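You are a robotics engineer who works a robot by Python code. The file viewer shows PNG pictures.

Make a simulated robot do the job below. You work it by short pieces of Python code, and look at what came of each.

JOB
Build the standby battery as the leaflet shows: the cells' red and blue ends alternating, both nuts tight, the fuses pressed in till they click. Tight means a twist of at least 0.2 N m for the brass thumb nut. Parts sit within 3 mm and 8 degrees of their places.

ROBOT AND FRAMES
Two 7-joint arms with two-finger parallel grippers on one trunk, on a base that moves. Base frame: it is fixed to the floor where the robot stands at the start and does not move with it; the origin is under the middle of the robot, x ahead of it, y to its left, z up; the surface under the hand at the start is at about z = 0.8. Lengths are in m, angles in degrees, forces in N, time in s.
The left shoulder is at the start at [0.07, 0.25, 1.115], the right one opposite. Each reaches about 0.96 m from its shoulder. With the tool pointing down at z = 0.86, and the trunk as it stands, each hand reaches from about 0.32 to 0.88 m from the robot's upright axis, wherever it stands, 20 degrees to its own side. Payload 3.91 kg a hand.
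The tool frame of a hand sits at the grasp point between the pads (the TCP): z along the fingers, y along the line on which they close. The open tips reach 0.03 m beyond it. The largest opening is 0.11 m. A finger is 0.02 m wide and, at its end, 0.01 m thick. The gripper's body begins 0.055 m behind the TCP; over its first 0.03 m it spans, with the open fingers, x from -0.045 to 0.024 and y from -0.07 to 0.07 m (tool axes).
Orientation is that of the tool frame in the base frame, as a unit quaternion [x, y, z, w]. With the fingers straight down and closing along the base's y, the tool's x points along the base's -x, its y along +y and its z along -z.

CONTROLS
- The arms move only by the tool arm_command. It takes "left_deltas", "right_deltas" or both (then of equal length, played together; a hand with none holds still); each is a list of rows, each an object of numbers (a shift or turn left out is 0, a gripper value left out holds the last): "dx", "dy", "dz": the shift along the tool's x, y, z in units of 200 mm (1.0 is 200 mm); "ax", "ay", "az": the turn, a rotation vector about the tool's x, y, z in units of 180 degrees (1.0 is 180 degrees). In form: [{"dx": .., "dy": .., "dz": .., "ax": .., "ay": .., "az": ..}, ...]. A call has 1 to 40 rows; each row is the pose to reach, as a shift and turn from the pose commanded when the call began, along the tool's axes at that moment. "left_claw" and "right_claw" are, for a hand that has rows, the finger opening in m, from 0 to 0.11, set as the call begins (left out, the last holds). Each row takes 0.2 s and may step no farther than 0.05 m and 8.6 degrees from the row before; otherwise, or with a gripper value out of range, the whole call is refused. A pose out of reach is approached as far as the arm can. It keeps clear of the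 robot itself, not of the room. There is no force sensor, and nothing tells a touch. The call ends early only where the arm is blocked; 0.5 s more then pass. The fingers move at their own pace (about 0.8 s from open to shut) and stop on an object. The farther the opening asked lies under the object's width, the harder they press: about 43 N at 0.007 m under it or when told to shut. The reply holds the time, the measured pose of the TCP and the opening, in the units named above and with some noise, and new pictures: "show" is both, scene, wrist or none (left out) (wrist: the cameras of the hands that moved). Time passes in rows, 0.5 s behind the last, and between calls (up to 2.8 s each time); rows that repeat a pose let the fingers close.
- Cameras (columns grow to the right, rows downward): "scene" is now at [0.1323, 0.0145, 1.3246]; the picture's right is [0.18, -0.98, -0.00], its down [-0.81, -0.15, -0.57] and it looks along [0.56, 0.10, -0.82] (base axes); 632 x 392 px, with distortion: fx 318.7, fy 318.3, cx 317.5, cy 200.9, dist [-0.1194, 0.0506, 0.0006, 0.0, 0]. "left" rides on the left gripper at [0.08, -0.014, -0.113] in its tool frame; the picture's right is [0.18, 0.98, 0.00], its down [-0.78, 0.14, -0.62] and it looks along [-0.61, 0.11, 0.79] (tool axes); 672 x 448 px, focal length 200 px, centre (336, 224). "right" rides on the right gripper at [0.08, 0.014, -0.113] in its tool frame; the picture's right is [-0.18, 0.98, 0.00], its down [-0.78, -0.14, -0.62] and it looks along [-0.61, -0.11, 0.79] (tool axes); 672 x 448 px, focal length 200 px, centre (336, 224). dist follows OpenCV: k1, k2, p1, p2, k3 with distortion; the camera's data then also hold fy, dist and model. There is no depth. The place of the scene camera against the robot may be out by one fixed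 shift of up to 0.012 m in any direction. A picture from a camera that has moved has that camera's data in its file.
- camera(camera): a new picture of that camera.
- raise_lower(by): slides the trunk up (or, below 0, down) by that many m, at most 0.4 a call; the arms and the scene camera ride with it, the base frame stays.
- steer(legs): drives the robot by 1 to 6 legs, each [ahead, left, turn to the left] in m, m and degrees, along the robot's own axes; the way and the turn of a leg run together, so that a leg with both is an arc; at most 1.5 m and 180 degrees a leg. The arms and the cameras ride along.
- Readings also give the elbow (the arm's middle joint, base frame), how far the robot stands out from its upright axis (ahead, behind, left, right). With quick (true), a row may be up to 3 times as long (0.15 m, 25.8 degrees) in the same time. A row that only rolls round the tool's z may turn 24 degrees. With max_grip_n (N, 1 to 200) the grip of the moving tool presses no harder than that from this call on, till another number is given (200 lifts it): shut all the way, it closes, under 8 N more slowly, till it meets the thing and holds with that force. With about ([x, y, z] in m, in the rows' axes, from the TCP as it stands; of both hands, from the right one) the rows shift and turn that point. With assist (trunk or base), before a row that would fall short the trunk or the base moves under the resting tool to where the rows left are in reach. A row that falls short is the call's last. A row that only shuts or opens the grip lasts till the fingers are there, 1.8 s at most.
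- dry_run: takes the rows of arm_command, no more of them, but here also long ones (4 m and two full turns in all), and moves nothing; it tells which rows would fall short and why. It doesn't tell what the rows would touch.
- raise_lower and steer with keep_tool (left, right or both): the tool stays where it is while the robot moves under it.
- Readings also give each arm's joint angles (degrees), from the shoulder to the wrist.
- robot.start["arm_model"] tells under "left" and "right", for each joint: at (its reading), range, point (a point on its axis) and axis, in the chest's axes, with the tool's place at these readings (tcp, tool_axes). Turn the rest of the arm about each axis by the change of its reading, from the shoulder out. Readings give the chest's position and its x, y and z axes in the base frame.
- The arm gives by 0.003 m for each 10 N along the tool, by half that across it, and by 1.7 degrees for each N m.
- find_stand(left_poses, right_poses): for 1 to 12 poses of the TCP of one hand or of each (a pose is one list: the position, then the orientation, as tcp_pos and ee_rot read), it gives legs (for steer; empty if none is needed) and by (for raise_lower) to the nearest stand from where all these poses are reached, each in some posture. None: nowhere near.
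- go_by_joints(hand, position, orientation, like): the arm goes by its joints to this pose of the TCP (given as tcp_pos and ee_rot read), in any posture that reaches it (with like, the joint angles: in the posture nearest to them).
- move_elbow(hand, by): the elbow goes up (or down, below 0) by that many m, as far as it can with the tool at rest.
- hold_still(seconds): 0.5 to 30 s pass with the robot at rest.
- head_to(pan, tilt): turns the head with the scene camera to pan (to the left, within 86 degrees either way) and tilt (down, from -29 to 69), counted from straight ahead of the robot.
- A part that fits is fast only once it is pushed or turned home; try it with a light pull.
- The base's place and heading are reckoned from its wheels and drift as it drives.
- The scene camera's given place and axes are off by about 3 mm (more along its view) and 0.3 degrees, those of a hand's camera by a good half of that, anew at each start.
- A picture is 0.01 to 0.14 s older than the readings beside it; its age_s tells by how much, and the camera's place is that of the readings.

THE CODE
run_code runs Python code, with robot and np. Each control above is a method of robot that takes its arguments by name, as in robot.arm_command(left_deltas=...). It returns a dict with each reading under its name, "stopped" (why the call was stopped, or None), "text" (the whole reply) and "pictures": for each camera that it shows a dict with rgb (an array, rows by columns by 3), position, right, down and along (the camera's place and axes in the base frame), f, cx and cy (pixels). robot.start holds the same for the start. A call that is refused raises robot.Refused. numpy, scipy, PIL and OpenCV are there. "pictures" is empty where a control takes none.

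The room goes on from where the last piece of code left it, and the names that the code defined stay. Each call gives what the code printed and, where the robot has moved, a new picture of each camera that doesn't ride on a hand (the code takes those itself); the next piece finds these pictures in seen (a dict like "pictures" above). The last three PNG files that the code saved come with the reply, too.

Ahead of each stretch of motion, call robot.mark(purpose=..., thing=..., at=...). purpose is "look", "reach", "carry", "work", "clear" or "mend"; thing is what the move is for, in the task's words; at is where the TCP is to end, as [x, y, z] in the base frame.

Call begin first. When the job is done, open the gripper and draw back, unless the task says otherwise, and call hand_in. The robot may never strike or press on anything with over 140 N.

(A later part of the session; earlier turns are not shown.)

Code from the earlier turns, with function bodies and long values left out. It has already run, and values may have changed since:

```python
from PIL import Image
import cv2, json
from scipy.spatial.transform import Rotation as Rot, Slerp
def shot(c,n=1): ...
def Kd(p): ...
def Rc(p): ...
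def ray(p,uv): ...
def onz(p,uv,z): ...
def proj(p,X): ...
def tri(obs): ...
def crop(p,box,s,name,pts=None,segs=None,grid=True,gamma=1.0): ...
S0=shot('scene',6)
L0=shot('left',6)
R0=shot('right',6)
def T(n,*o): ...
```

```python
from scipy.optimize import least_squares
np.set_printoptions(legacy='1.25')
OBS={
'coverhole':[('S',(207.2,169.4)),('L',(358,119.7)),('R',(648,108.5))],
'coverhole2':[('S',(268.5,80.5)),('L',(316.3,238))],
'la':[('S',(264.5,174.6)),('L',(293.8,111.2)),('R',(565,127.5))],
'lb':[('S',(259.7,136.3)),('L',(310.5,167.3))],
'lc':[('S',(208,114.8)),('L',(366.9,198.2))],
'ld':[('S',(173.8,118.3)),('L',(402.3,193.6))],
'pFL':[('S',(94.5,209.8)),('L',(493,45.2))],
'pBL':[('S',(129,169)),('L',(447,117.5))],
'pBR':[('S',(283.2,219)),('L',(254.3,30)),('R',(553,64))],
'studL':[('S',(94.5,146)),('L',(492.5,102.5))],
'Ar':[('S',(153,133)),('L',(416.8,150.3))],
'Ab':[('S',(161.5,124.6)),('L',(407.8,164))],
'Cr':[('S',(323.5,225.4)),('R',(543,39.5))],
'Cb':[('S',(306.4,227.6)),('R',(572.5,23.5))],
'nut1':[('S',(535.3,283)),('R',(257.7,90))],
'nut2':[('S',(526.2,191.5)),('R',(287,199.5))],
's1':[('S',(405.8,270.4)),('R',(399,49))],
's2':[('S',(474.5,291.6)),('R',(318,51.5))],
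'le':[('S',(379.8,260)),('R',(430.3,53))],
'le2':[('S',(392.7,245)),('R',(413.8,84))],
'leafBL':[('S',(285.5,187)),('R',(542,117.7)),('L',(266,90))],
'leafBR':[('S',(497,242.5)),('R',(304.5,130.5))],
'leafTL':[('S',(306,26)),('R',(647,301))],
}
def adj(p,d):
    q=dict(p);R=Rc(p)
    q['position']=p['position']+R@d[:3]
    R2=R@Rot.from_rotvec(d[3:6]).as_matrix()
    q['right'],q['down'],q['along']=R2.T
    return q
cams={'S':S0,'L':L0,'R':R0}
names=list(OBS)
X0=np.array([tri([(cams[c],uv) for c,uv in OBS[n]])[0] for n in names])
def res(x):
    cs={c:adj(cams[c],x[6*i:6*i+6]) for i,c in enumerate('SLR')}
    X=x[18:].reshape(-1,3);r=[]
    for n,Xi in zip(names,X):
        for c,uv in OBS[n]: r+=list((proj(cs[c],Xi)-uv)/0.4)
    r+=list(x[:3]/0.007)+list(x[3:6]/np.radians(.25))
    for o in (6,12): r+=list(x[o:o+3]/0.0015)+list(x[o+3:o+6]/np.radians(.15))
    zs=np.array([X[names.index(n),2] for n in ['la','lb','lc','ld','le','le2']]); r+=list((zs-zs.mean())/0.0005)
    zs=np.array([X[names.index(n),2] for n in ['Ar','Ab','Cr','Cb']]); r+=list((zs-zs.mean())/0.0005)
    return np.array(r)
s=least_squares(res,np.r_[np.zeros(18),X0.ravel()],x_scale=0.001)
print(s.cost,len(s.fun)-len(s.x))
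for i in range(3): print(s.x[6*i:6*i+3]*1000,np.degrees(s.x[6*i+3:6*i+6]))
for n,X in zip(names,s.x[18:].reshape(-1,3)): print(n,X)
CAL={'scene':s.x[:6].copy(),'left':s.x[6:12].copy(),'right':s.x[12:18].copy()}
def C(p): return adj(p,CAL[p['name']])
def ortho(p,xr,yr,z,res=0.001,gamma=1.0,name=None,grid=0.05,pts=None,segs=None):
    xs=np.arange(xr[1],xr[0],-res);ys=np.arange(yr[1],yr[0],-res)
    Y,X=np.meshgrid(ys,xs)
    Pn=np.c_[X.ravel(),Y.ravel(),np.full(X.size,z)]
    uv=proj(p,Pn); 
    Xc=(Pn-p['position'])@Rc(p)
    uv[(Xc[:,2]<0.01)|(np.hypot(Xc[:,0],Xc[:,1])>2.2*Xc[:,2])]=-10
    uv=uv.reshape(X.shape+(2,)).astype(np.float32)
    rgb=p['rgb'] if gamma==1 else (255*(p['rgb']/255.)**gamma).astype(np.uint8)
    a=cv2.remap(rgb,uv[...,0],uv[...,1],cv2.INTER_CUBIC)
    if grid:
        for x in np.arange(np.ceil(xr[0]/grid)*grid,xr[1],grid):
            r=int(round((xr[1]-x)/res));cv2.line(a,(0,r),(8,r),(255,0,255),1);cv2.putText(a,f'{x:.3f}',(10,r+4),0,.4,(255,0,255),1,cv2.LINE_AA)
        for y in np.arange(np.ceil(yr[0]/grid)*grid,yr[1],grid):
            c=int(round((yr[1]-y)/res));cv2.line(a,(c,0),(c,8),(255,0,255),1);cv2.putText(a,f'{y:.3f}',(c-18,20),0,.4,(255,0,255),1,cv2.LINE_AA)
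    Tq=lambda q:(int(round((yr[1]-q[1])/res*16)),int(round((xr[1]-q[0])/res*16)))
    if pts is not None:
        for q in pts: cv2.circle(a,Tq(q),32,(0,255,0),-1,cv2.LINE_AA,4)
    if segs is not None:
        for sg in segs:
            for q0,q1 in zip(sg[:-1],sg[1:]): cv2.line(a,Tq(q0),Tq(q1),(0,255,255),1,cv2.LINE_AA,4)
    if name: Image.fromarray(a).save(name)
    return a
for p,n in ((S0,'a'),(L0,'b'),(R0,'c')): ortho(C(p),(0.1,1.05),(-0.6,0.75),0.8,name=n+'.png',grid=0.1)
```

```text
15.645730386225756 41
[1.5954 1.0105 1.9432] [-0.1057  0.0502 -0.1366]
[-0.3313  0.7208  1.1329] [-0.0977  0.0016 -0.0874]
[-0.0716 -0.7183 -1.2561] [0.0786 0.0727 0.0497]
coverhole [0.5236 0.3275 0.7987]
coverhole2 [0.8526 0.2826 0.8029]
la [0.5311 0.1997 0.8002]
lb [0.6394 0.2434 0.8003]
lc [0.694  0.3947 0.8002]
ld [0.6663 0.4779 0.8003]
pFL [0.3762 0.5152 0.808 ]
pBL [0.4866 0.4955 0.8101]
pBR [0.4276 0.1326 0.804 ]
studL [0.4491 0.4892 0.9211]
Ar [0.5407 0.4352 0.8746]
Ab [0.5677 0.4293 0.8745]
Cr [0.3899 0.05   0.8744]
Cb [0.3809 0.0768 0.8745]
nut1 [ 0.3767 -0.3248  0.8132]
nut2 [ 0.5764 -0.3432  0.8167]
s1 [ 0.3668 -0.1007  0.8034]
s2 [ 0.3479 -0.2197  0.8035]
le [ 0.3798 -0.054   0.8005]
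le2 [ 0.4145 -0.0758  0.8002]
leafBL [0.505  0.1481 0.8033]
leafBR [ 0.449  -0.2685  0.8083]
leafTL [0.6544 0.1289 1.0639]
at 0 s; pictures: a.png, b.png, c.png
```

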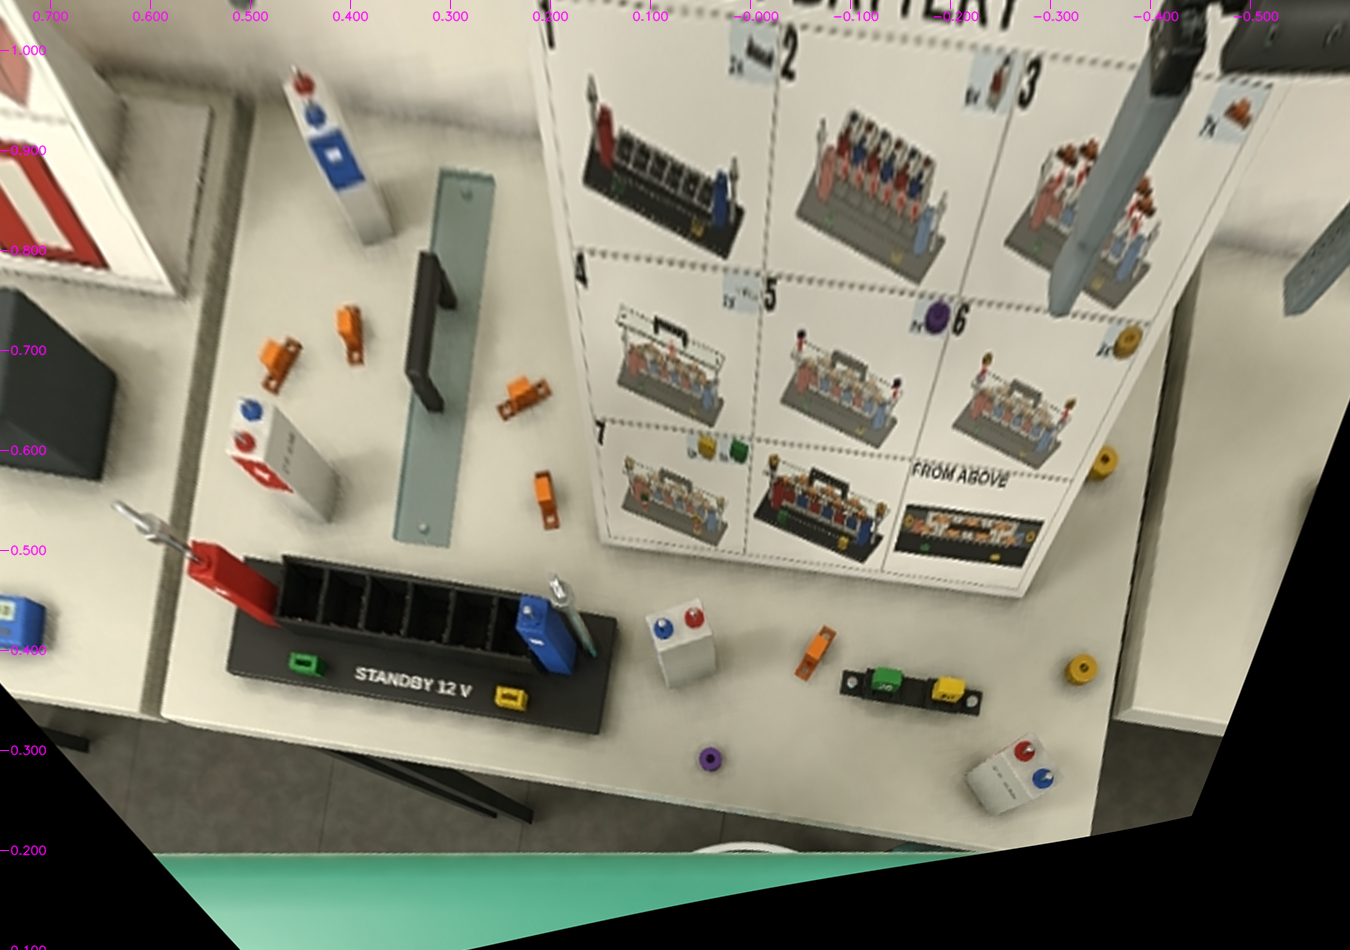

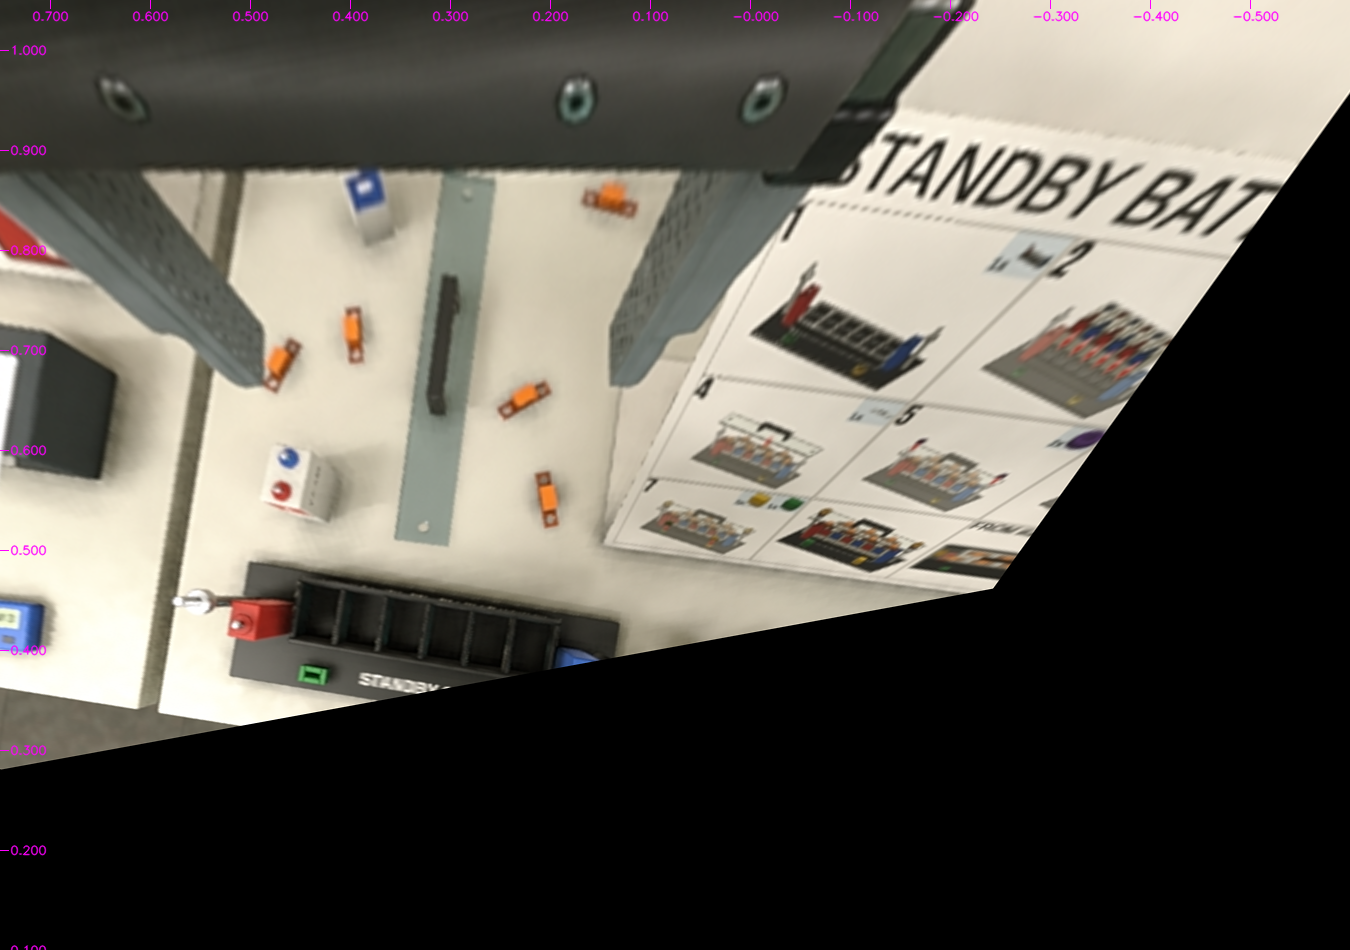

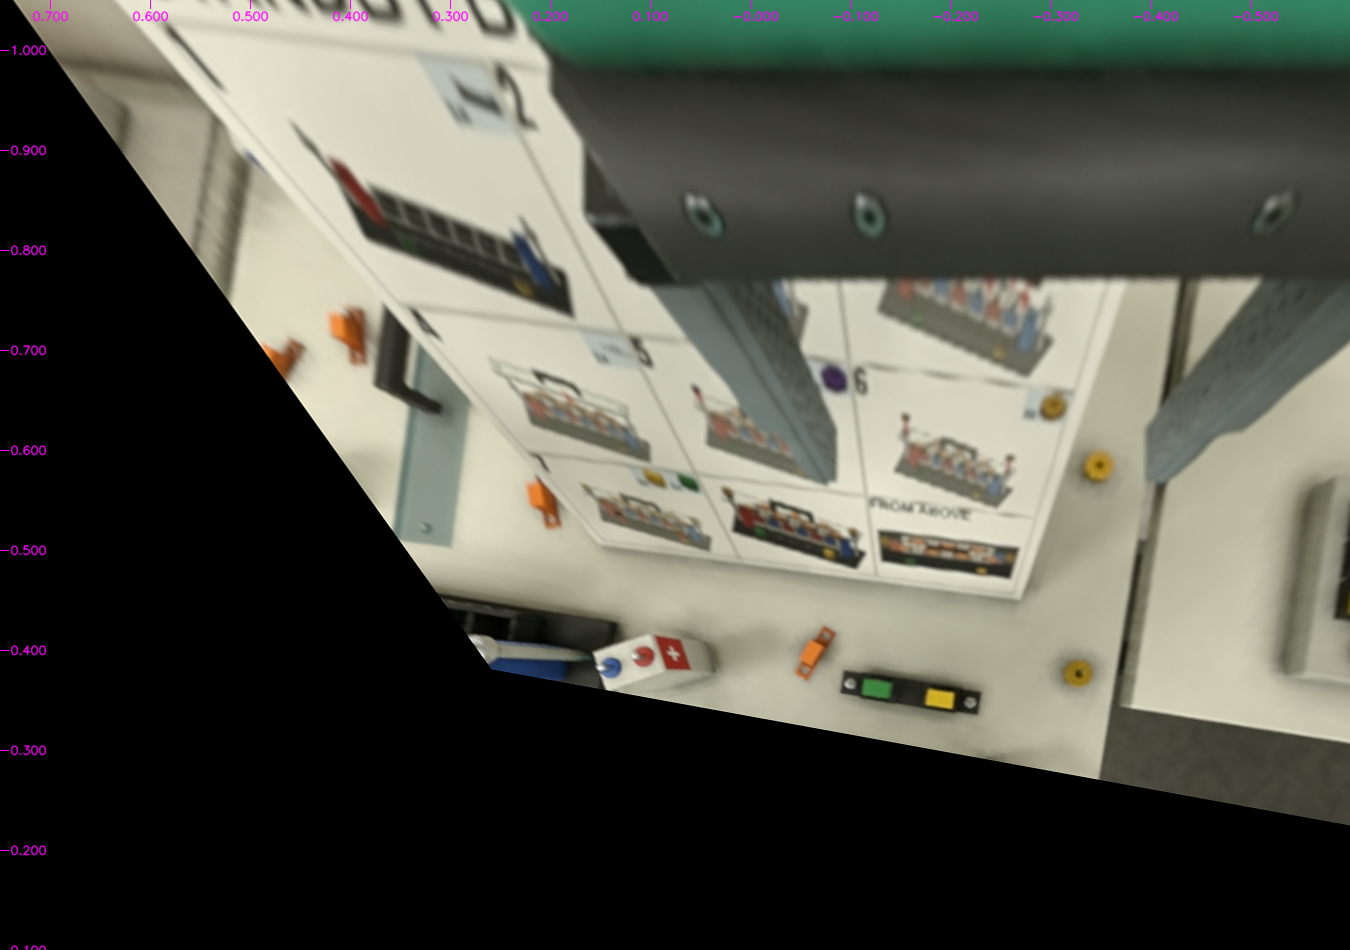

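```python
ps=[robot.camera(camera='left')['pictures']['left'] for i in range(8)]
for q in ps: print(q['position'],q['along'],q['right'],q['age_s'])
print(np.std([q['rgb'].astype(float) for q in ps],0).mean())
print(robot.camera(camera='left')['text'])
print([m for m in dir(robot) if not m.startswith('_')])
r=robot.dry_run(left_deltas=[dict(dx=-0.29/0.2,dy=0.09/0.2,dz=0.26/0.2)])
print(r)
r=robot.dry_run(left_deltas=[dict(dx=-0.02/0.2,dy=0.15/0.2,dz=0.26/0.2,az=0.5)])
print(r)
print(onz(C(S0),(205,315),0.0),onz(C(S0),(130,270),0.76))
```

```text
[0.4496 0.2692 1.2439] [ 0.6046  0.1101 -0.7888] [-0.1783  0.984   0.0007] 0.113
[0.4496 0.2692 1.2439] [ 0.6046  0.1101 -0.7888] [-0.1783  0.984   0.0007] 0.113
[0.4496 0.2692 1.2439] [ 0.6046  0.1101 -0.7888] [-0.1783  0.984   0.0007] 0.113
[0.4496 0.2692 1.2439] [ 0.6046  0.1101 -0.7888] [-0.1783  0.984   0.0007] 0.113
[0.4496 0.2692 1.2439] [ 0.6046  0.1101 -0.7888] [-0.1783  0.984   0.0007] 0.113
[0.4496 0.2692 1.2439] [ 0.6046  0.1101 -0.7888] [-0.1783  0.984   0.0007] 0.113
[0.4496 0.2692 1.2439] [ 0.6046  0.1101 -0.7888] [-0.1783  0.984   0.0007] 0.113
[0.4496 0.2692 1.2439] [ 0.6046  0.1101 -0.7888] [-0.1783  0.984   0.0007] 0.113
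7.372549937000443
taken
['Refused', 'start']
{'stopped': None, 'text': 'every row is in reach', 'every row is in reach': '', 'pictures': {}}
{'stopped': None, 'text': 'every row is in reach', 'every row is in reach': '', 'pictures': {}}
[0.3777 0.5288 0.    ] [0.2868 0.4089 0.76  ]
at 0 s; pictures: scene
```

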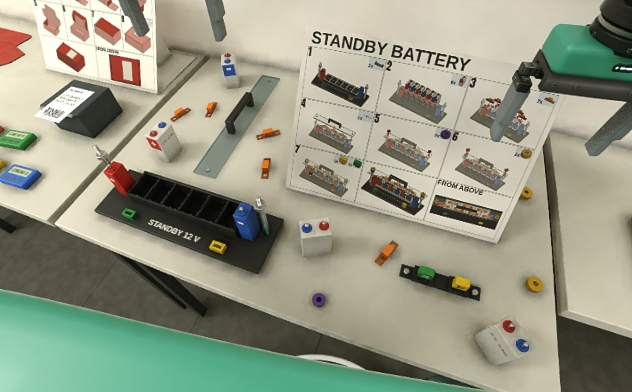

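```python
for i in range(4):
    r=robot.hold_still(seconds=0.5)
    p=robot.camera(camera='left')['pictures']['left'];s_=robot.camera(camera='scene')['pictures']['scene']
    print(r['left_tcp_pos'],r['left_ee_rot'],r['left_width'],r['right_tcp_pos'],r['right_ee_rot'],p['position'],p['along'],s_['position'],s_['along'])
print(r['text'])
AM=robot.start['arm_model']
def fk(h,q,chest=None,allpts=False):
    m=AM[h];M=np.eye(4);pts=[];axs=[]
    for i in range(7):
        a=np.array(m['axis'][i]);a=a/np.linalg.norm(a);p=np.array(m['point'][i])
        pts.append(M[:3,:3]@p+M[:3,3]);axs.append(M[:3,:3]@a)
        R=Rot.from_rotvec(a*np.radians(q[i]-m['at'][i])).as_matrix()
        A=np.eye(4);A[:3,:3]=R;A[:3,3]=p-R@p;M=M@A
    P=M[:3,:3]@np.array(m['tcp'])+M[:3,3];R=M[:3,:3]@Rot.from_matrix(np.array(m['tool_axes']).T).as_matrix()
    pts=np.array(pts)
    if chest is not None:
        cp,cR=chest;P=cR@P+cp;R=cR@R;pts=pts@cR.T+cp
    return (P,R,pts) if allpts else (P,R)
def chest_of(r): return np.array(r['chest position']),Rot.from_matrix(np.array(r['chest axes']).T).as_matrix()
for h in ('left','right'):
    P_,R_,pts=fk(h,r[h+'_joint angles'],chest_of(r),True);print(P_,Rot.from_matrix(R_).as_quat());print(pts)
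```

```text
[0.5314, 0.2832, 1.131] [0.0, 1.0, -0.001, -0.001] 0.11 [0.4543, -0.212, 1.0828] [0.0, 1.0, 0.0, 0.0] [0.4501 0.2692 1.2441] [ 0.6036  0.1099 -0.7896] [0.1324 0.0145 1.3246] [ 0.5578  0.1031 -0.8236]
[0.5313, 0.2832, 1.1311] [0.0, 1.0, -0.001, -0.001] 0.11 [0.4543, -0.2119, 1.0829] [0.0, 1.0, 0.0, 0.0] [0.45   0.2692 1.2441] [ 0.6038  0.1099 -0.7895] [0.1323 0.0145 1.3246] [ 0.5578  0.1031 -0.8236]
[0.5313, 0.2832, 1.1311] [0.0, 1.0, -0.001, -0.001] 0.11 [0.4543, -0.2119, 1.0829] [0.0, 1.0, 0.0, 0.0] [0.45   0.2692 1.2441] [ 0.6038  0.1099 -0.7894] [0.1323 0.0145 1.3246] [ 0.5578  0.1031 -0.8236]
[0.5313, 0.2833, 1.1311] [0.0, 1.0, -0.001, -0.001] 0.11 [0.4543, -0.2119, 1.0829] [0.0, 1.0, 0.0, 0.0] [0.45   0.2693 1.2441] [ 0.6038  0.1099 -0.7895] [0.1323 0.0145 1.3246] [ 0.5578  0.1031 -0.8236]
time_s: 2.0
left_tcp_pos: [0.5313, 0.2833, 1.1311]
left_ee_rot: [0.0, 1.0, -0.001, -0.001]
left_width: 0.11
left_joint angles: [98.4, 51.5, -68.7, 104.8, 103.1, -115.3, 57.2]
left_elbow: [0.331, 0.5498, 1.1636]
right_tcp_pos: [0.4543, -0.2119, 1.0829]
right_ee_rot: [0.0, 1.0, 0.0, 0.0]
right_width: 0.1099
right_joint angles: [87.4, 47.1, -59.4, 121.2, -75.9, 115.2, -103.2]
right_elbow: [0.3521, -0.5314, 1.1134]
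trunk travel left (down, up): [-0.55, 0.39]
robot x, y, heading: [0.0015, 0.0003, -0.3]
stands out: [0.587, 0.29, 0.634, 0.612]
chest position: [0.0051, 0.0002, 1.1145]
chest axes: [[1.0, 0.0, -0.0037], [0.0, 1.0, -0.0002], [0.0037, 0.0002, 1.0]]
head pan, tilt: [10.4, 55.2]
[0.5271 0.2824 1.1327] [0.0002 1.     0.0006 0.0008]
[[0.071  0.1744 1.1148]
 [0.071  0.25   1.1148]
 [0.1449 0.3439 1.1257]
 [0.3307 0.5515 1.1606]
 [0.4039 0.4736 1.2153]
 [0.5268 0.2822 1.3227]
 [0.5269 0.2822 1.2677]]
[ 0.4512 -0.2119  1.0843] [0.0002 1.     0.0001 0.001 ]
[[ 0.071  -0.1744  1.1148]
 [ 0.071  -0.25    1.1148]
 [ 0.1526 -0.3379  1.1111]
 [ 0.3561 -0.5313  1.112 ]
 [ 0.3989 -0.4335  1.167 ]
 [ 0.4507 -0.2119  1.2743]
 [ 0.4509 -0.2119  1.2193]]
at 2 s; pictures: scene
```

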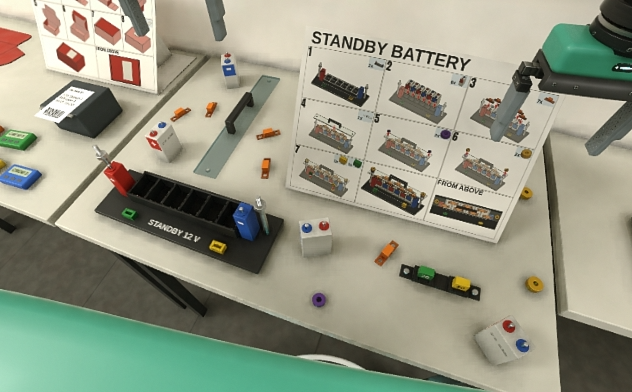

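```python
R0q=Rot.from_quat([0,1,0,0])
def ori(psi,lean=0,leandir=0):
    # yaw psi; lean: fingers point 'lean' deg towards azimuth leandir
    ax=np.array([np.sin(np.radians(leandir)),-np.cos(np.radians(leandir)),0])
    return Rot.from_rotvec(ax*np.radians(lean))*Rot.from_euler('z',psi,degrees=True)*R0q
def yaw_of(R):
    m=R.as_matrix();return np.degrees(np.arctan2(-m[0,1],m[1,1]))
ST={'r':r}
def meas(h):
    r=ST['r'];return np.array(r[h+'_tcp_pos']),Rot.from_quat(r[h+'_ee_rot'])
CMD={h:meas(h) for h in ('left','right')}
def show(r=None,hs=('left','right')):
    r=r or ST['r']
    if r.get('stopped'): print('STOPPED',r['stopped'])
    for h in hs:
        R=Rot.from_quat(r[h+'_ee_rot'])
        print(h,r[h+'_tcp_pos'],'yaw %.2f'%yaw_of(R),'z',R.as_matrix()[:,2],'w',r[h+'_width'],'q',r[h+'_joint angles'],'elb',r[h+'_elbow'])
    print('t',r['time_s'],'base',r['robot x, y, heading'],'chest',r['chest position'])
def path(p0,R0,wps,step=0.04,astep=7.5,blend=0.04,ease=True,endstep=None):
    """wps: list of (pos,Rot or None). Rounded polyline; orientation slerped between given ones."""
    Ps=[np.array(p0,float)]+[np.array(w[0],float) for w in wps];Rs=[R0]+[w[1] for w in wps]
    L=np.r_[0,np.cumsum([max(np.linalg.norm(b-a),1e-5) for a,b in zip(Ps[:-1],Ps[1:])])]
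    if Rs[-1] is None: Rs[-1]=[x for x in Rs if x is not None][-1]
    idx=[i for i,x in enumerate(Rs) if x is not None]
    sl=Slerp(L[idx],Rot.concatenate([Rs[i] for i in idx]))
    s=np.linspace(0,L[-1],1500)
    X=np.stack([np.interp(s,L,[p[k] for p in Ps]) for k in range(3)],1)
    for i in range(1,len(Ps)-1):
        b=min(blend,(L[i]-L[i-1])/2,(L[i+1]-L[i])/2)
        a=Ps[i]+(Ps[i-1]-Ps[i])*b/(L[i]-L[i-1]);c=Ps[i]+(Ps[i+1]-Ps[i])*b/(L[i+1]-L[i])
        m=(s>L[i]-b)&(s<L[i]+b);t=((s[m]-L[i]+b)/(2*b))[:,None]
        X[m]=(1-t)**2*a+2*t*(1-t)*Ps[i]+t*t*c
    RR=sl(np.clip(s,0,L[-1]))
    dl=np.linalg.norm(np.diff(X,axis=0),axis=1);da=np.degrees((RR[:-1].inv()*RR[1:]).magnitude())
    c=np.r_[0,np.cumsum(np.maximum(np.maximum(dl/step,da/astep),1e-9))]
    tot=c[-1]
    if ease and tot>1.5:
        n=int(np.ceil(tot+1.3));w=np.ones(n);w[0]=0.55;w[-1]=0.35
        if n>3:w[-2]=0.8
        while w.sum()<tot: w=np.insert(w,1,1.0)
    else: w=np.ones(max(1,int(np.ceil(tot-1e-6))))
    tt=np.cumsum(w)/w.sum()*tot
    si=np.interp(tt,c,s);si[-1]=L[-1]
    return [(np.array([np.interp(x,s,X[:,k]) for k in range(3)]),sl(min(x,L[-1]))) for x in si]
def rows(ref,poses):
    p0,R0=ref;out=[]
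    for p,R in poses:
        d=R0.inv().apply(p-p0)/0.2;a=(R0.inv()*R).as_rotvec()/np.pi
        out.append(dict(dx=float(d[0]),dy=float(d[1]),dz=float(d[2]),ax=float(a[0]),ay=float(a[1]),az=float(a[2])))
    return out
LOG=[]
def run(plans,claw=None,grip=None,sync=True,dry=False,hold=0,quiet=False,**kw):
    """plans: {hand: wps}; sync: take the measured pose as the start"""
    refs={h:(meas(h) if (sync is True or (sync and h in sync)) else CMD[h]) for h in plans}
    ps={}
    for h,w in plans.items():
        k=dict(kw)
        if isinstance(w,dict): k.update({a:b for a,b in w.items() if a!='wps'});w=w['wps']
        ps[h]=path(*refs[h],w,**k) if w else [refs[h]]
    n=max(len(v) for v in ps.values())+hold
    args={}
    for h in ps:
        ps[h]=ps[h]+[ps[h][-1]]*(n-len(ps[h]));args[h+'_deltas']=rows(refs[h],ps[h])
    if dry:
        if n>40: print('rows',n);return ps
        print(n,'rows:',robot.dry_run(**args)['text']);return ps
    for h,c in (claw or {}).items(): args[h+'_claw']=float(c)
    if grip: args['max_grip_n']=grip
    r=robot.arm_command(**args);ST['r']=r
    for h in ps: CMD[h]=ps[h][-1]
    LOG.append((r['time_s'],{h:ps[h][-1] for h in ps},r))
    if not quiet:
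        show(r,list(ps))
        for h in ps:
            p,R=meas(h);print('  err mm',np.round((p-CMD[h][0])*1000,2),'deg',np.round(np.degrees((R*CMD[h][1].inv()).as_rotvec()),2),n,'rows')
    extra=[l for l in r['text'].split('\n') if l.split(':')[0] not in robot.start]
    if extra: print(extra)
    return r
def ik(h,p,R,q0,chest,elbow_z=None):
    lo,hi=np.array(AM[h]['range']).T
    q0=np.clip(q0,lo+.1,hi-.1)
    def f(q):
        P,RR,pts=fk(h,q,chest,True)
        r=np.r_[(P-p)*1000,Rot.from_matrix(RR@R.as_matrix().T).as_rotvec()*300,(q-q0)*0.01]
        if elbow_z is not None: r=np.r_[r,(pts[3,2]-elbow_z)*20]
        return r
    s=least_squares(f,q0,bounds=(lo,hi));return s.x,np.linalg.norm(s.fun[:6]),fk(h,s.x,chest,True)[2][3]
ch=chest_of(ST['r'])
for h,p,psi in [('left',(0.554,0.432,0.88),-102),('left',(0.554,0.432,0.88),78),('left',(0.435,0.42,0.885),-98.6),('left',(0.435,0.42,0.885),81),('left',(0.385,0.063,0.88),-161),('left',(0.385,0.063,0.88),19),('left',(0.825,0.37,0.88),-75),('right',(0.26,-0.245,0.88),-57),('right',(0.26,-0.245,0.88),-237),('right',(0.385,0.063,0.88),-161),('right',(0.41,0.225,0.885),-98.6),('right',(0.41,0.225,0.885),81)]:
    q0=np.array(ST['r'][h+'_joint angles']);q0[6]+=psi*(1 if h=='left' else -1)
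    q,e,el=ik(h,np.array(p),ori(psi),q0,ch);print(h,p,psi,np.round(q),round(e,1),el)
for nm,uv in dict(Dr=(508.3,325.8),Db=(522,345),Br=(227.2,54.8),Bb=(227,60.6)).items(): print(nm,onz(C(S0),uv,0.8745))
```

```text
left (0.554, 0.432, 0.88) -102 [ 78.  69. -81. 102.  85. -88. -69.] 0.0 [0.2321 0.6152 1.0825]
left (0.554, 0.432, 0.88) 78 [ 78.  69. -81. 102.  85. -88. 111.] 0.0 [0.2322 0.6152 1.0824]
left (0.435, 0.42, 0.885) -98.6 [ 78.  83. -84. 123.  86. -86. -58.] 0.0 [0.1411 0.6441 1.1026]
left (0.435, 0.42, 0.885) 81 [ 78.  83. -84. 123.  86. -86. 121.] 0.0 [0.1413 0.6441 1.1026]
left (0.385, 0.063, 0.88) -161 [ 74.  29. -82. 129.  79. -98. -63.] 0.0 [0.4165 0.4289 1.0198]
left (0.385, 0.063, 0.88) 19 [ 74.  29. -82. 129.  79. -98. 117.] 0.0 [0.4166 0.4287 1.0198]
left (0.825, 0.37, 0.88) -75 [ 86.  19. -85.  21.  85. -88. -73.] 0.0 [0.4549 0.3609 1.0876]
right (0.26, -0.245, 0.88) -57 [ 82.  65. -95. 144. -95.  87. -43.] 70.5 [ 0.2592 -0.6025  1.0881]
right (0.26, -0.245, 0.88) -237 [ 82.  65. -95. 144. -95.  87. 137.] 70.5 [ 0.2591 -0.6026  1.088 ]
right (0.385, 0.063, 0.88) -161 [  72.    9.  -81.  115. -104.  102.   84.] 0.0 [ 0.4507 -0.2939  0.9951]
right (0.41, 0.225, 0.885) -98.6 [  77.  -13.  -84.   87. -103.   98.   17.] 0.0 [ 0.4469 -0.1409  1.03  ]
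right (0.41, 0.225, 0.885) 81 [  78.  -13.  -85.   87. -103.   97. -162.] 0.0 [ 0.4479 -0.1413  1.0337]
Dr [ 0.2755 -0.2331  0.8745]
Db [ 0.2521 -0.2489  0.8745]
Br [0.8475 0.3847 0.8745]
Bb [0.8209 0.3752 0.8745]
at 2 s; pictures: none, as the robot has not moved
```

```python
S0=shot('scene',10);L0=shot('left',10);R0=shot('right',10)
robot.mark(purpose='reach',thing='first cell',at=[0.554,0.432,0.877])
r=run({'left':[((0.554,0.432,0.975),ori(-102.4))]},claw={'left':0.08})
L1=shot('left',10);S1=shot('scene',10)
crop(L1,(0,0,672,448),2,'a.png')
crop(L1,(270,60,420,200),7,'b.png')
```

```text
left [0.5514, 0.4307, 0.9753] yaw -102.34 z [ 0.0013 -0.0016 -1.    ] w 0.0801 q [90.9, 69.1, -83.3, 102.5, 91.8, -97.0, -68.8] elb [0.2322, 0.6141, 1.1233]
t 6.2 base [0.0015, 0.0003, -0.3] chest [0.0049, 0.0007, 1.115]
  err mm [-2.6 -1.3  0.3] deg [-0.09 -0.07  0.06] 15 rows
["left joints allow a turn about the tool's z of: [100.0, -240.0]"]
at 6 s; pictures: scene, a.png, b.png
```

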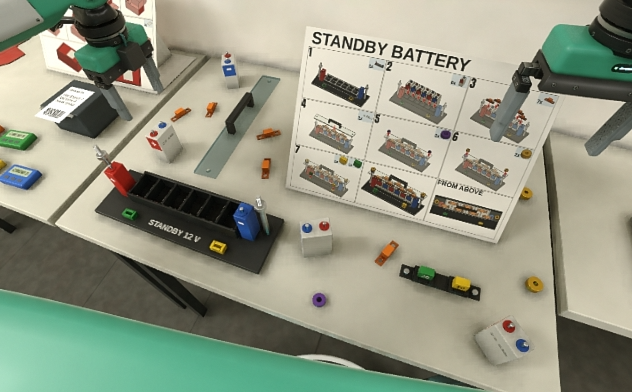

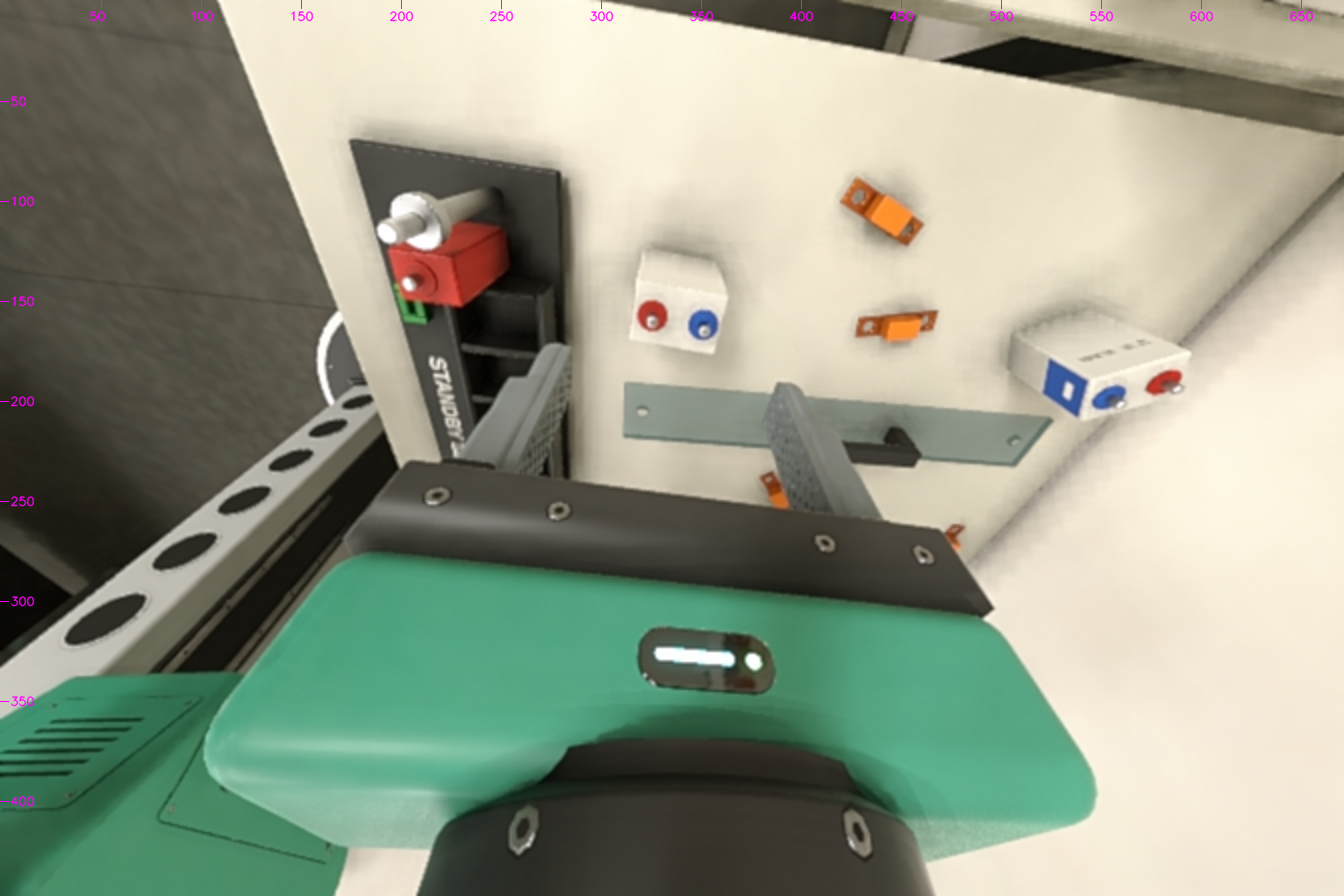

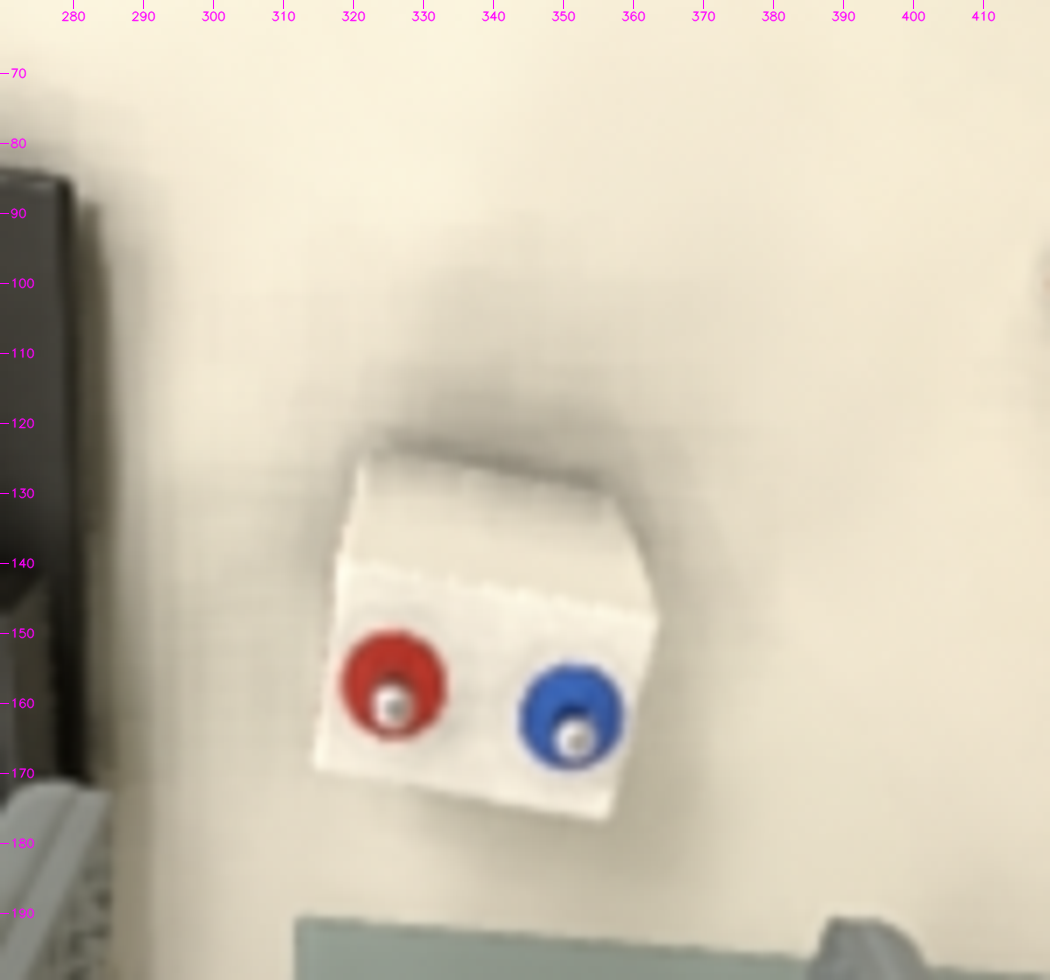

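```python
crop(L1,(160,55,300,235),7,'a.png',gamma=0.7)
crop(L1,(400,75,610,245),6,'b.png')
crop(S1,(0,0,200,140),6,'c.png')
```

```text
at 6 s; pictures: a.png, b.png, c.png
```

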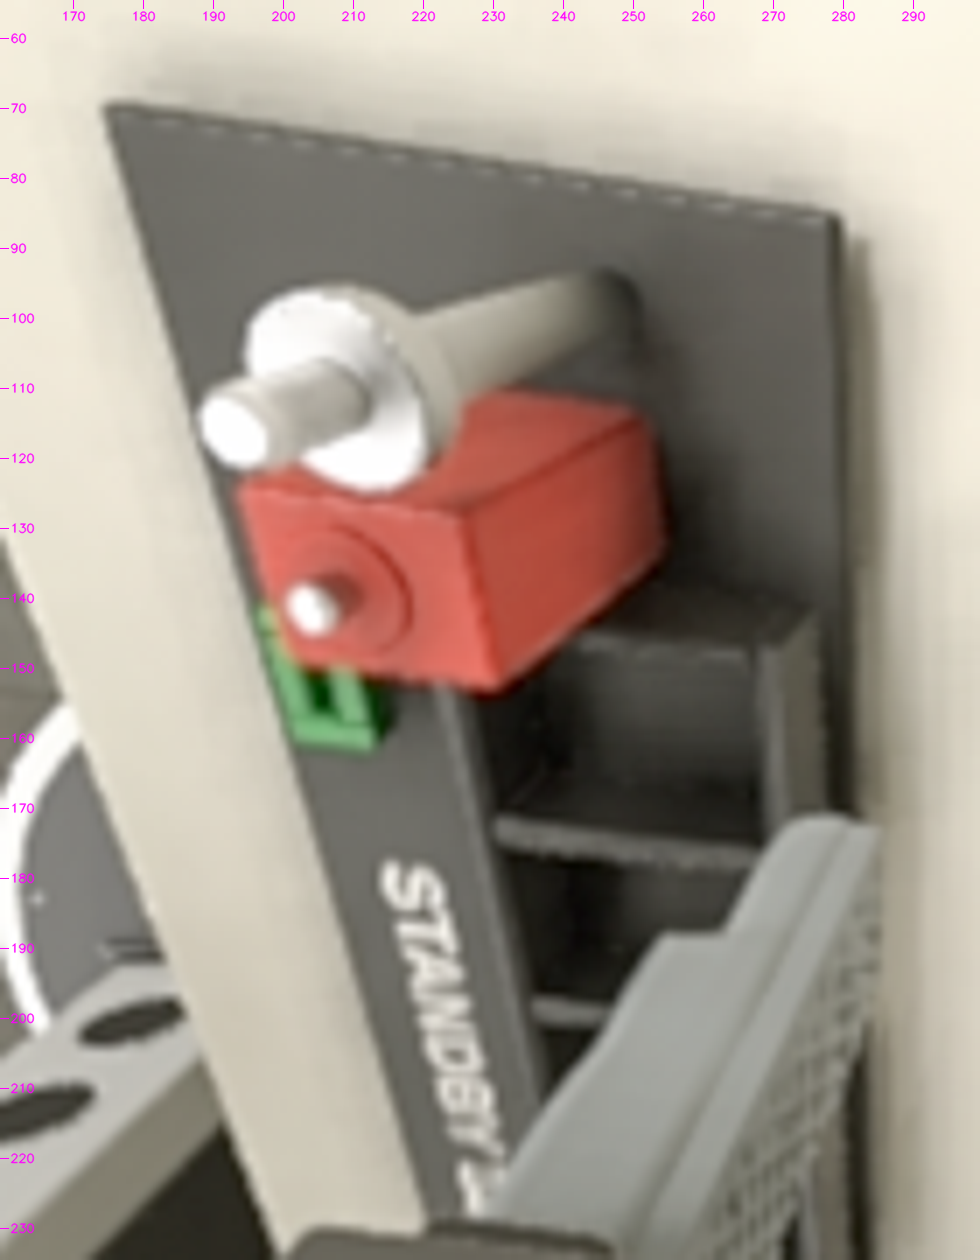

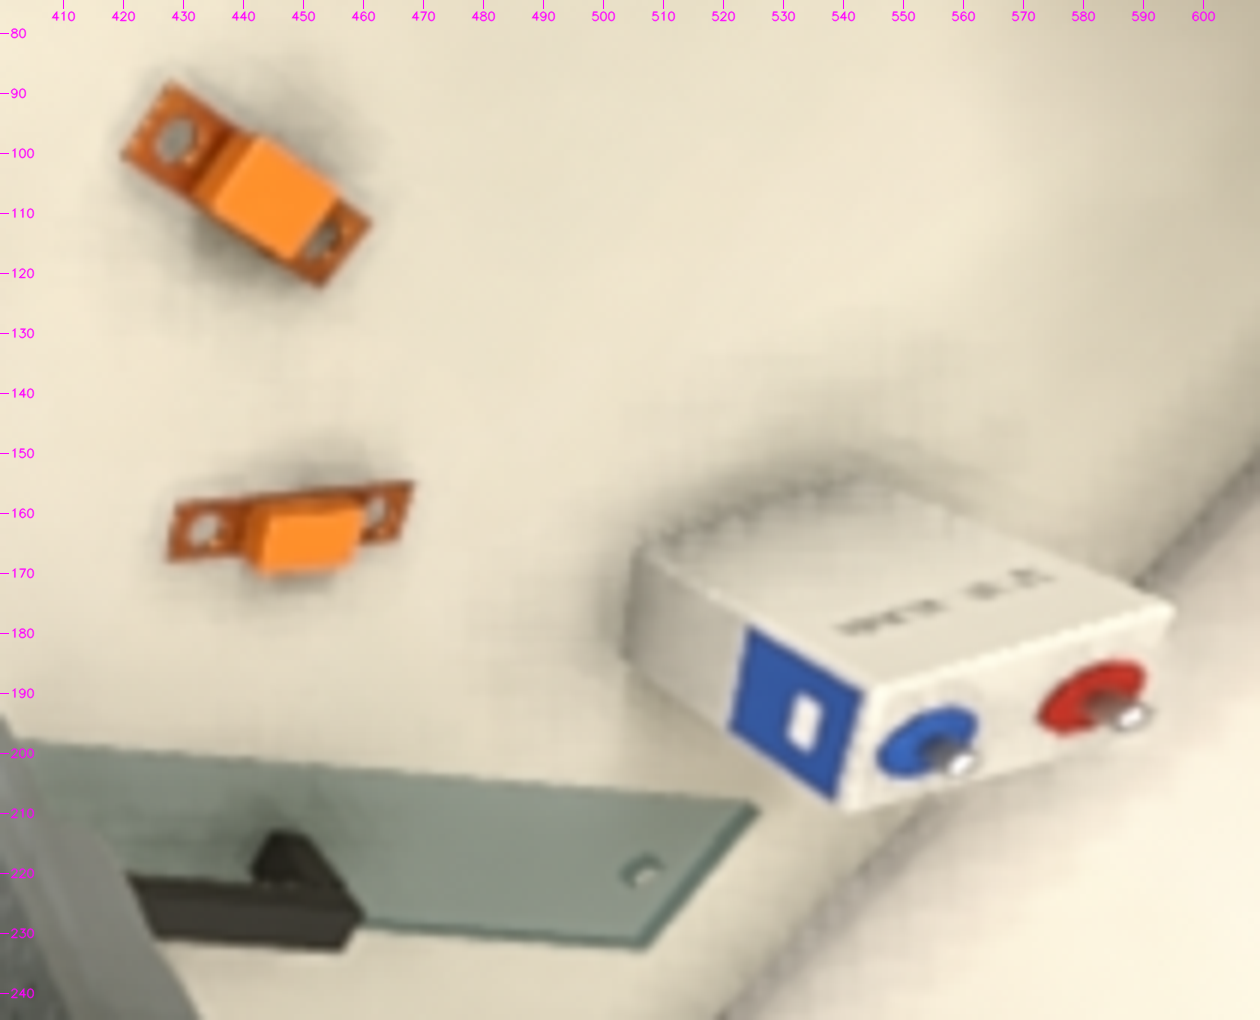

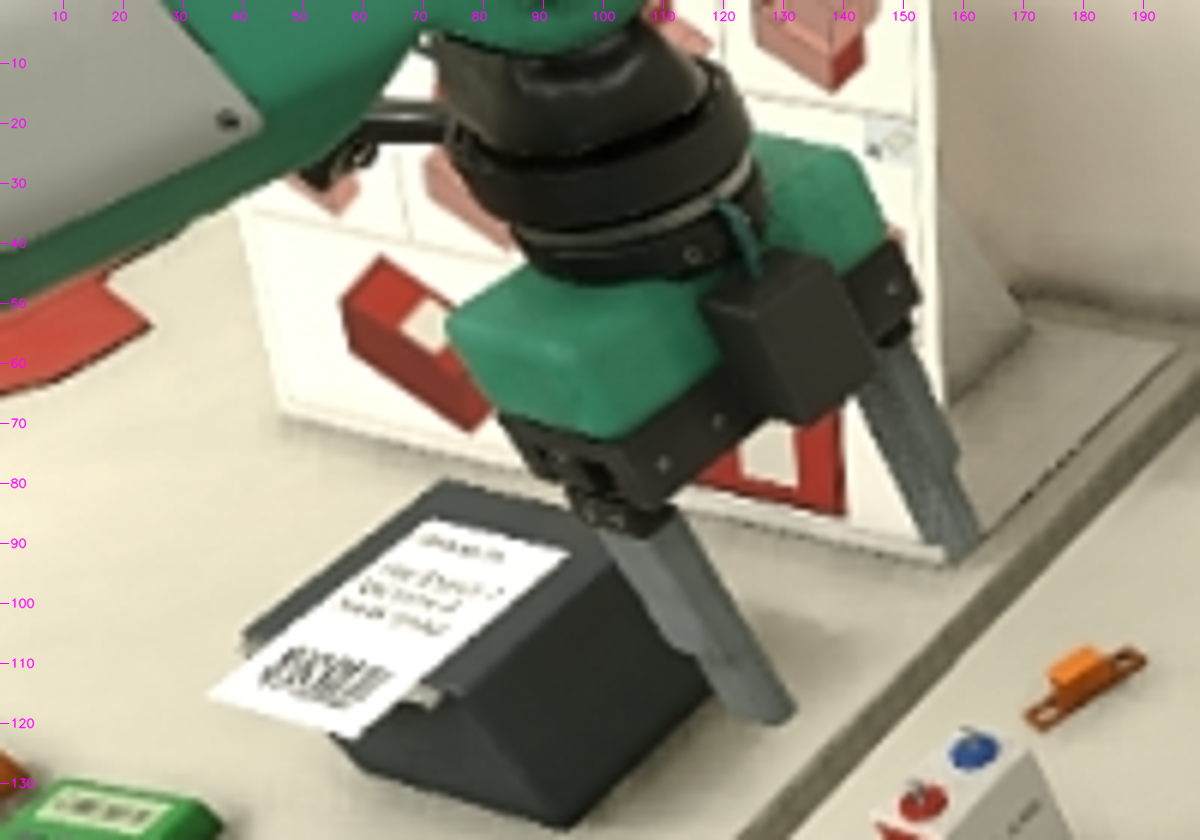

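```python
V={'S':S0,'L':L0,'R':R0,'L1':L1}
def add(view,**k):
    for n,uv in k.items():
        OBS.setdefault(n,[]);OBS[n]=[o for o in OBS[n] if o[0]!=view]+[(view,uv)]
add('L1',Ar=(325.8,157.5),Ab=(351.2,162.0),Apr=(325.7,160.6),Apb=(351.8,165.2),At1=(317.8,139.8),At2=(363.7,147.5),At3=(356.3,176.8),At4=(314.3,169.2),
 pFL=(174.7,70.6),pBL=(278.6,86.6),studL=(192.8,116.3),postL=(203.7,141.6),collarL=(207.3,110.6),ld=(428.6,97.7),lc=(433.7,162.7),coverhole=(321,205.3),coverhole2=(506.5,220.3),Bb=(554,198.2),Br=(581.3,190.7),
 rb1=(193.5,124.3),rb2=(225.8,127.8),rb3=(230.3,153))
add('L',Apr=(418.4,151.2),Apb=(409.5,165.3),postL=(472,81.2),collarL=(483,100),rb1=(468,96.8),rb3=(468.5,68.3),At3=(398,165.5),At4=(411.3,141.3),At1=(427.5,147.8),rb4=(479.3,75.5))
OBS['rb1']=[o for o in OBS['rb1'] if o[0]!='L'];OBS['rb3']=[o for o in OBS['rb3'] if o[0]!='L'];del OBS['rb4']
add('S',Bb=(227,60.6),Br=(227.2,54.8),rb1=(103.5,171.3),rb2=(112.8,160.8),rb3=(121,163))
def adj(p,d):
    q=dict(p);R=Rc(p)
    q['position']=p['position']+R@d[:3]
    R2=R@Rot.from_rotvec(d[3:6]).as_matrix()
    q['right'],q['down'],q['along']=R2.T
    if p['name']!='scene': q['cx']=p['cx']-.5;q['cy']=p['cy']-.5
    return q
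CN=['scene','left','right']
def bundle(extra=None,verbose=True):
    names=[n for n in OBS if len(OBS[n])>1]
    X0=np.array([tri([(C(V[c]),uv) for c,uv in OBS[n]])[0] for n in names])
    byv={v:[(i,uv) for i,n in enumerate(names) for c,uv in OBS[n] if c==v] for v in V}
    def res(x):
        X=x[18:].reshape(-1,3);r=[]
        for v,o in byv.items():
            if not o: continue
            k=CN.index(V[v]['name']);r.append(((proj(adj(V[v],x[6*k:6*k+6]),X[[a for a,b in o]])-np.array([b for a,b in o]))/0.35).ravel())
        r+=[x[:3]/0.007,x[3:6]/np.radians(.25)]
        for o in (6,12): r+=[x[o:o+3]/0.0015,x[o+3:o+6]/np.radians(.15)]
        for g in SAMEZ:
            zs=np.array([X[names.index(n),2] for n in g if n in names]); r.append((zs-zs.mean())/0.0004)
        return np.concatenate(r)
    s=least_squares(res,np.r_[np.concatenate([CAL[c] for c in CN]),X0.ravel()],x_scale=0.001,loss='soft_l1')
    cov=np.linalg.inv(s.jac.T@s.jac);sd=np.sqrt(np.diag(cov))
    print(s.cost,len(s.fun)-len(s.x))
    for i,c in enumerate(CN): CAL[c]=s.x[6*i:6*i+6].copy();print(c,s.x[6*i:6*i+3]*1000,np.degrees(s.x[6*i+3:6*i+6]),'sd',sd[6*i:6*i+3]*1000)
    PT={n:X for n,X in zip(names,s.x[18:].reshape(-1,3))}
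    if verbose:
        for n,X in PT.items(): print(n,X,[(c,tuple(np.round(proj(C(V[c]),X)-uv,1))) for c,uv in OBS[n]])
    return PT
SAMEZ=[['la','lb','lc','ld','le','le2'],['Ar','Ab','Cr','Cb','Br','Bb'],['At1','At3','At4'],['pFL','pBL'],['Apr','Apb','postL'][:2]]
PT=bundle()
for uv in [(317.8,139.8),(363.7,147.5),(356.3,176.8),(314.3,169.2)]: print(onz(C(L1),uv,PT['At1'][2]))
```

```text
29.02596542570935 80
scene [ 2.3302 -1.603   3.1908] [-0.2063 -0.0267 -0.0669] sd [1.9669 1.7364 1.5004]
left [-1.8455  0.5707  0.6006] [-0.1541 -0.0306 -0.0134] sd [0.6418 1.1636 1.173 ]
right [-0.0068 -0.5798 -0.7266] [0.086  0.1213 0.0635] sd [1.3024 1.2823 1.3187]
coverhole [0.524  0.3264 0.8012] [('S', (0.4, 0.2)), ('L', (-0.1, -0.1)), ('R', (0.2, 0.0)), ('L1', (0.2, -0.1))]
coverhole2 [0.8552 0.2828 0.8023] [('S', (0.0, -0.1)), ('L', (0.0, 0.0)), ('L1', (-0.0, -0.0))]
la [0.5317 0.1996 0.8017] [('S', (0.1, 0.1)), ('L', (0.1, -0.0)), ('R', (0.0, 0.0))]
lb [0.64   0.2431 0.8017] [('S', (-0.1, 0.2)), ('L', (-0.1, 0.1))]
lc [0.6955 0.3948 0.8016] [('S', (0.3, -0.7)), ('L', (0.5, -0.2)), ('L1', (-0.1, 0.0))]
ld [0.6673 0.4774 0.8017] [('S', (-0.1, -0.1)), ('L', (-0.2, -0.0)), ('L1', (-0.0, -0.0))]
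pFL [0.3775 0.5139 0.8104] [('S', (-0.1, -0.0)), ('L', (-0.3, 0.0)), ('L1', (-0.1, -0.0))]
pBL [0.4885 0.4955 0.8104] [('S', (0.5, 0.0)), ('L', (-0.0, 0.4)), ('L1', (-0.3, -0.1))]
pBR [0.4279 0.1325 0.8051] [('S', (0.3, 1.5)), ('L', (0.0, 0.0)), ('R', (0.3, 0.2))]
studL [0.4496 0.4865 0.9248] [('S', (-0.6, -0.4)), ('L', (-0.4, -0.4)), ('L1', (0.1, -0.1))]
Ar [0.5416 0.4349 0.8756] [('S', (0.0, 0.2)), ('L', (0.2, 0.1)), ('L1', (0.1, 0.1))]
Ab [0.5689 0.4289 0.8756] [('S', (0.1, 0.1)), ('L', (0.1, 0.1)), ('L1', (-0.0, 0.0))]
Cr [0.3908 0.0502 0.8756] [('S', (0.1, 0.1)), ('R', (0.1, 0.0))]
Cb [0.3819 0.077  0.8757] [('S', (-0.2, -0.1)), ('R', (-0.1, -0.1))]
nut1 [ 0.3779 -0.3237  0.8137] [('S', (-0.1, -0.0)), ('R', (-0.1, -0.0))]
nut2 [ 0.5784 -0.3426  0.8158] [('S', (-0.1, -0.1)), ('R', (-0.1, -0.1))]
s1 [ 0.3679 -0.1     0.8047] [('S', (0.1, 0.1)), ('R', (0.1, 0.1))]
s2 [ 0.3491 -0.2187  0.8046] [('S', (-0.0, -0.0)), ('R', (-0.0, -0.0))]
le [ 0.3809 -0.0533  0.8018] [('S', (-0.3, 0.2)), ('R', (-0.2, 0.1))]
le2 [ 0.4155 -0.0751  0.8016] [('S', (0.2, -0.2)), ('R', (0.1, -0.1))]
leafBL [0.5055 0.148  0.8052] [('S', (-0.2, -0.1)), ('R', (-0.1, 0.1)), ('L', (-0.0, -0.1))]
leafBR [ 0.4502 -0.2675  0.8086] [('S', (-0.1, -0.1)), ('R', (-0.1, -0.0))]
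leafTL [0.6545 0.1284 1.0647] [('S', (0.0, -0.5)), ('R', (-0.0, -0.3))]
Apr [0.5415 0.4346 0.8836] [('L1', (-0.2, -0.0)), ('L', (-0.1, 0.5))]
Apb [0.5688 0.4288 0.8838] [('L1', (-0.2, -0.1)), ('L', (-0.4, 0.4))]
At1 [0.5344 0.4528 0.8739] [('L1', (-0.0, 0.1)), ('L', (0.1, 0.1))]
At3 [0.5751 0.411  0.8742] [('L1', (0.0, -0.2)), ('L', (-0.4, -0.2))]
At4 [0.528  0.4213 0.8739] [('L1', (0.3, 0.2)), ('L', (1.5, -0.3))]
postL [0.4315 0.4612 0.8965] [('L1', (0.1, 0.0)), ('L', (0.1, -0.1))]
collarL [0.4494 0.4867 0.903 ] [('L1', (0.1, 0.0)), ('L', (0.2, -0.1))]
Bb [0.8198 0.3741 0.8756] [('L1', (0.1, 0.1)), ('S', (-0.1, 0.2))]
Br [0.846  0.3836 0.8756] [('L1', (0.1, 0.1)), ('S', (-0.1, 0.2))]
rb1 [0.4222 0.4739 0.8861] [('L1', (0.1, 0.1)), ('S', (-0.6, 0.1))]
rb2 [0.4504 0.4698 0.8852] [('L1', (-0.0, -0.0)), ('S', (0.1, -0.0))]
rb3 [0.447  0.4471 0.8872] [('L1', (-0.2, -0.1)), ('S', (0.6, -0.1))]
[0.5345 0.4529 0.8739]
[0.5819 0.4435 0.8739]
[0.5751 0.4106 0.8739]
[0.5277 0.4215 0.8739]
at 6 s; pictures: none, as the robot has not moved
```

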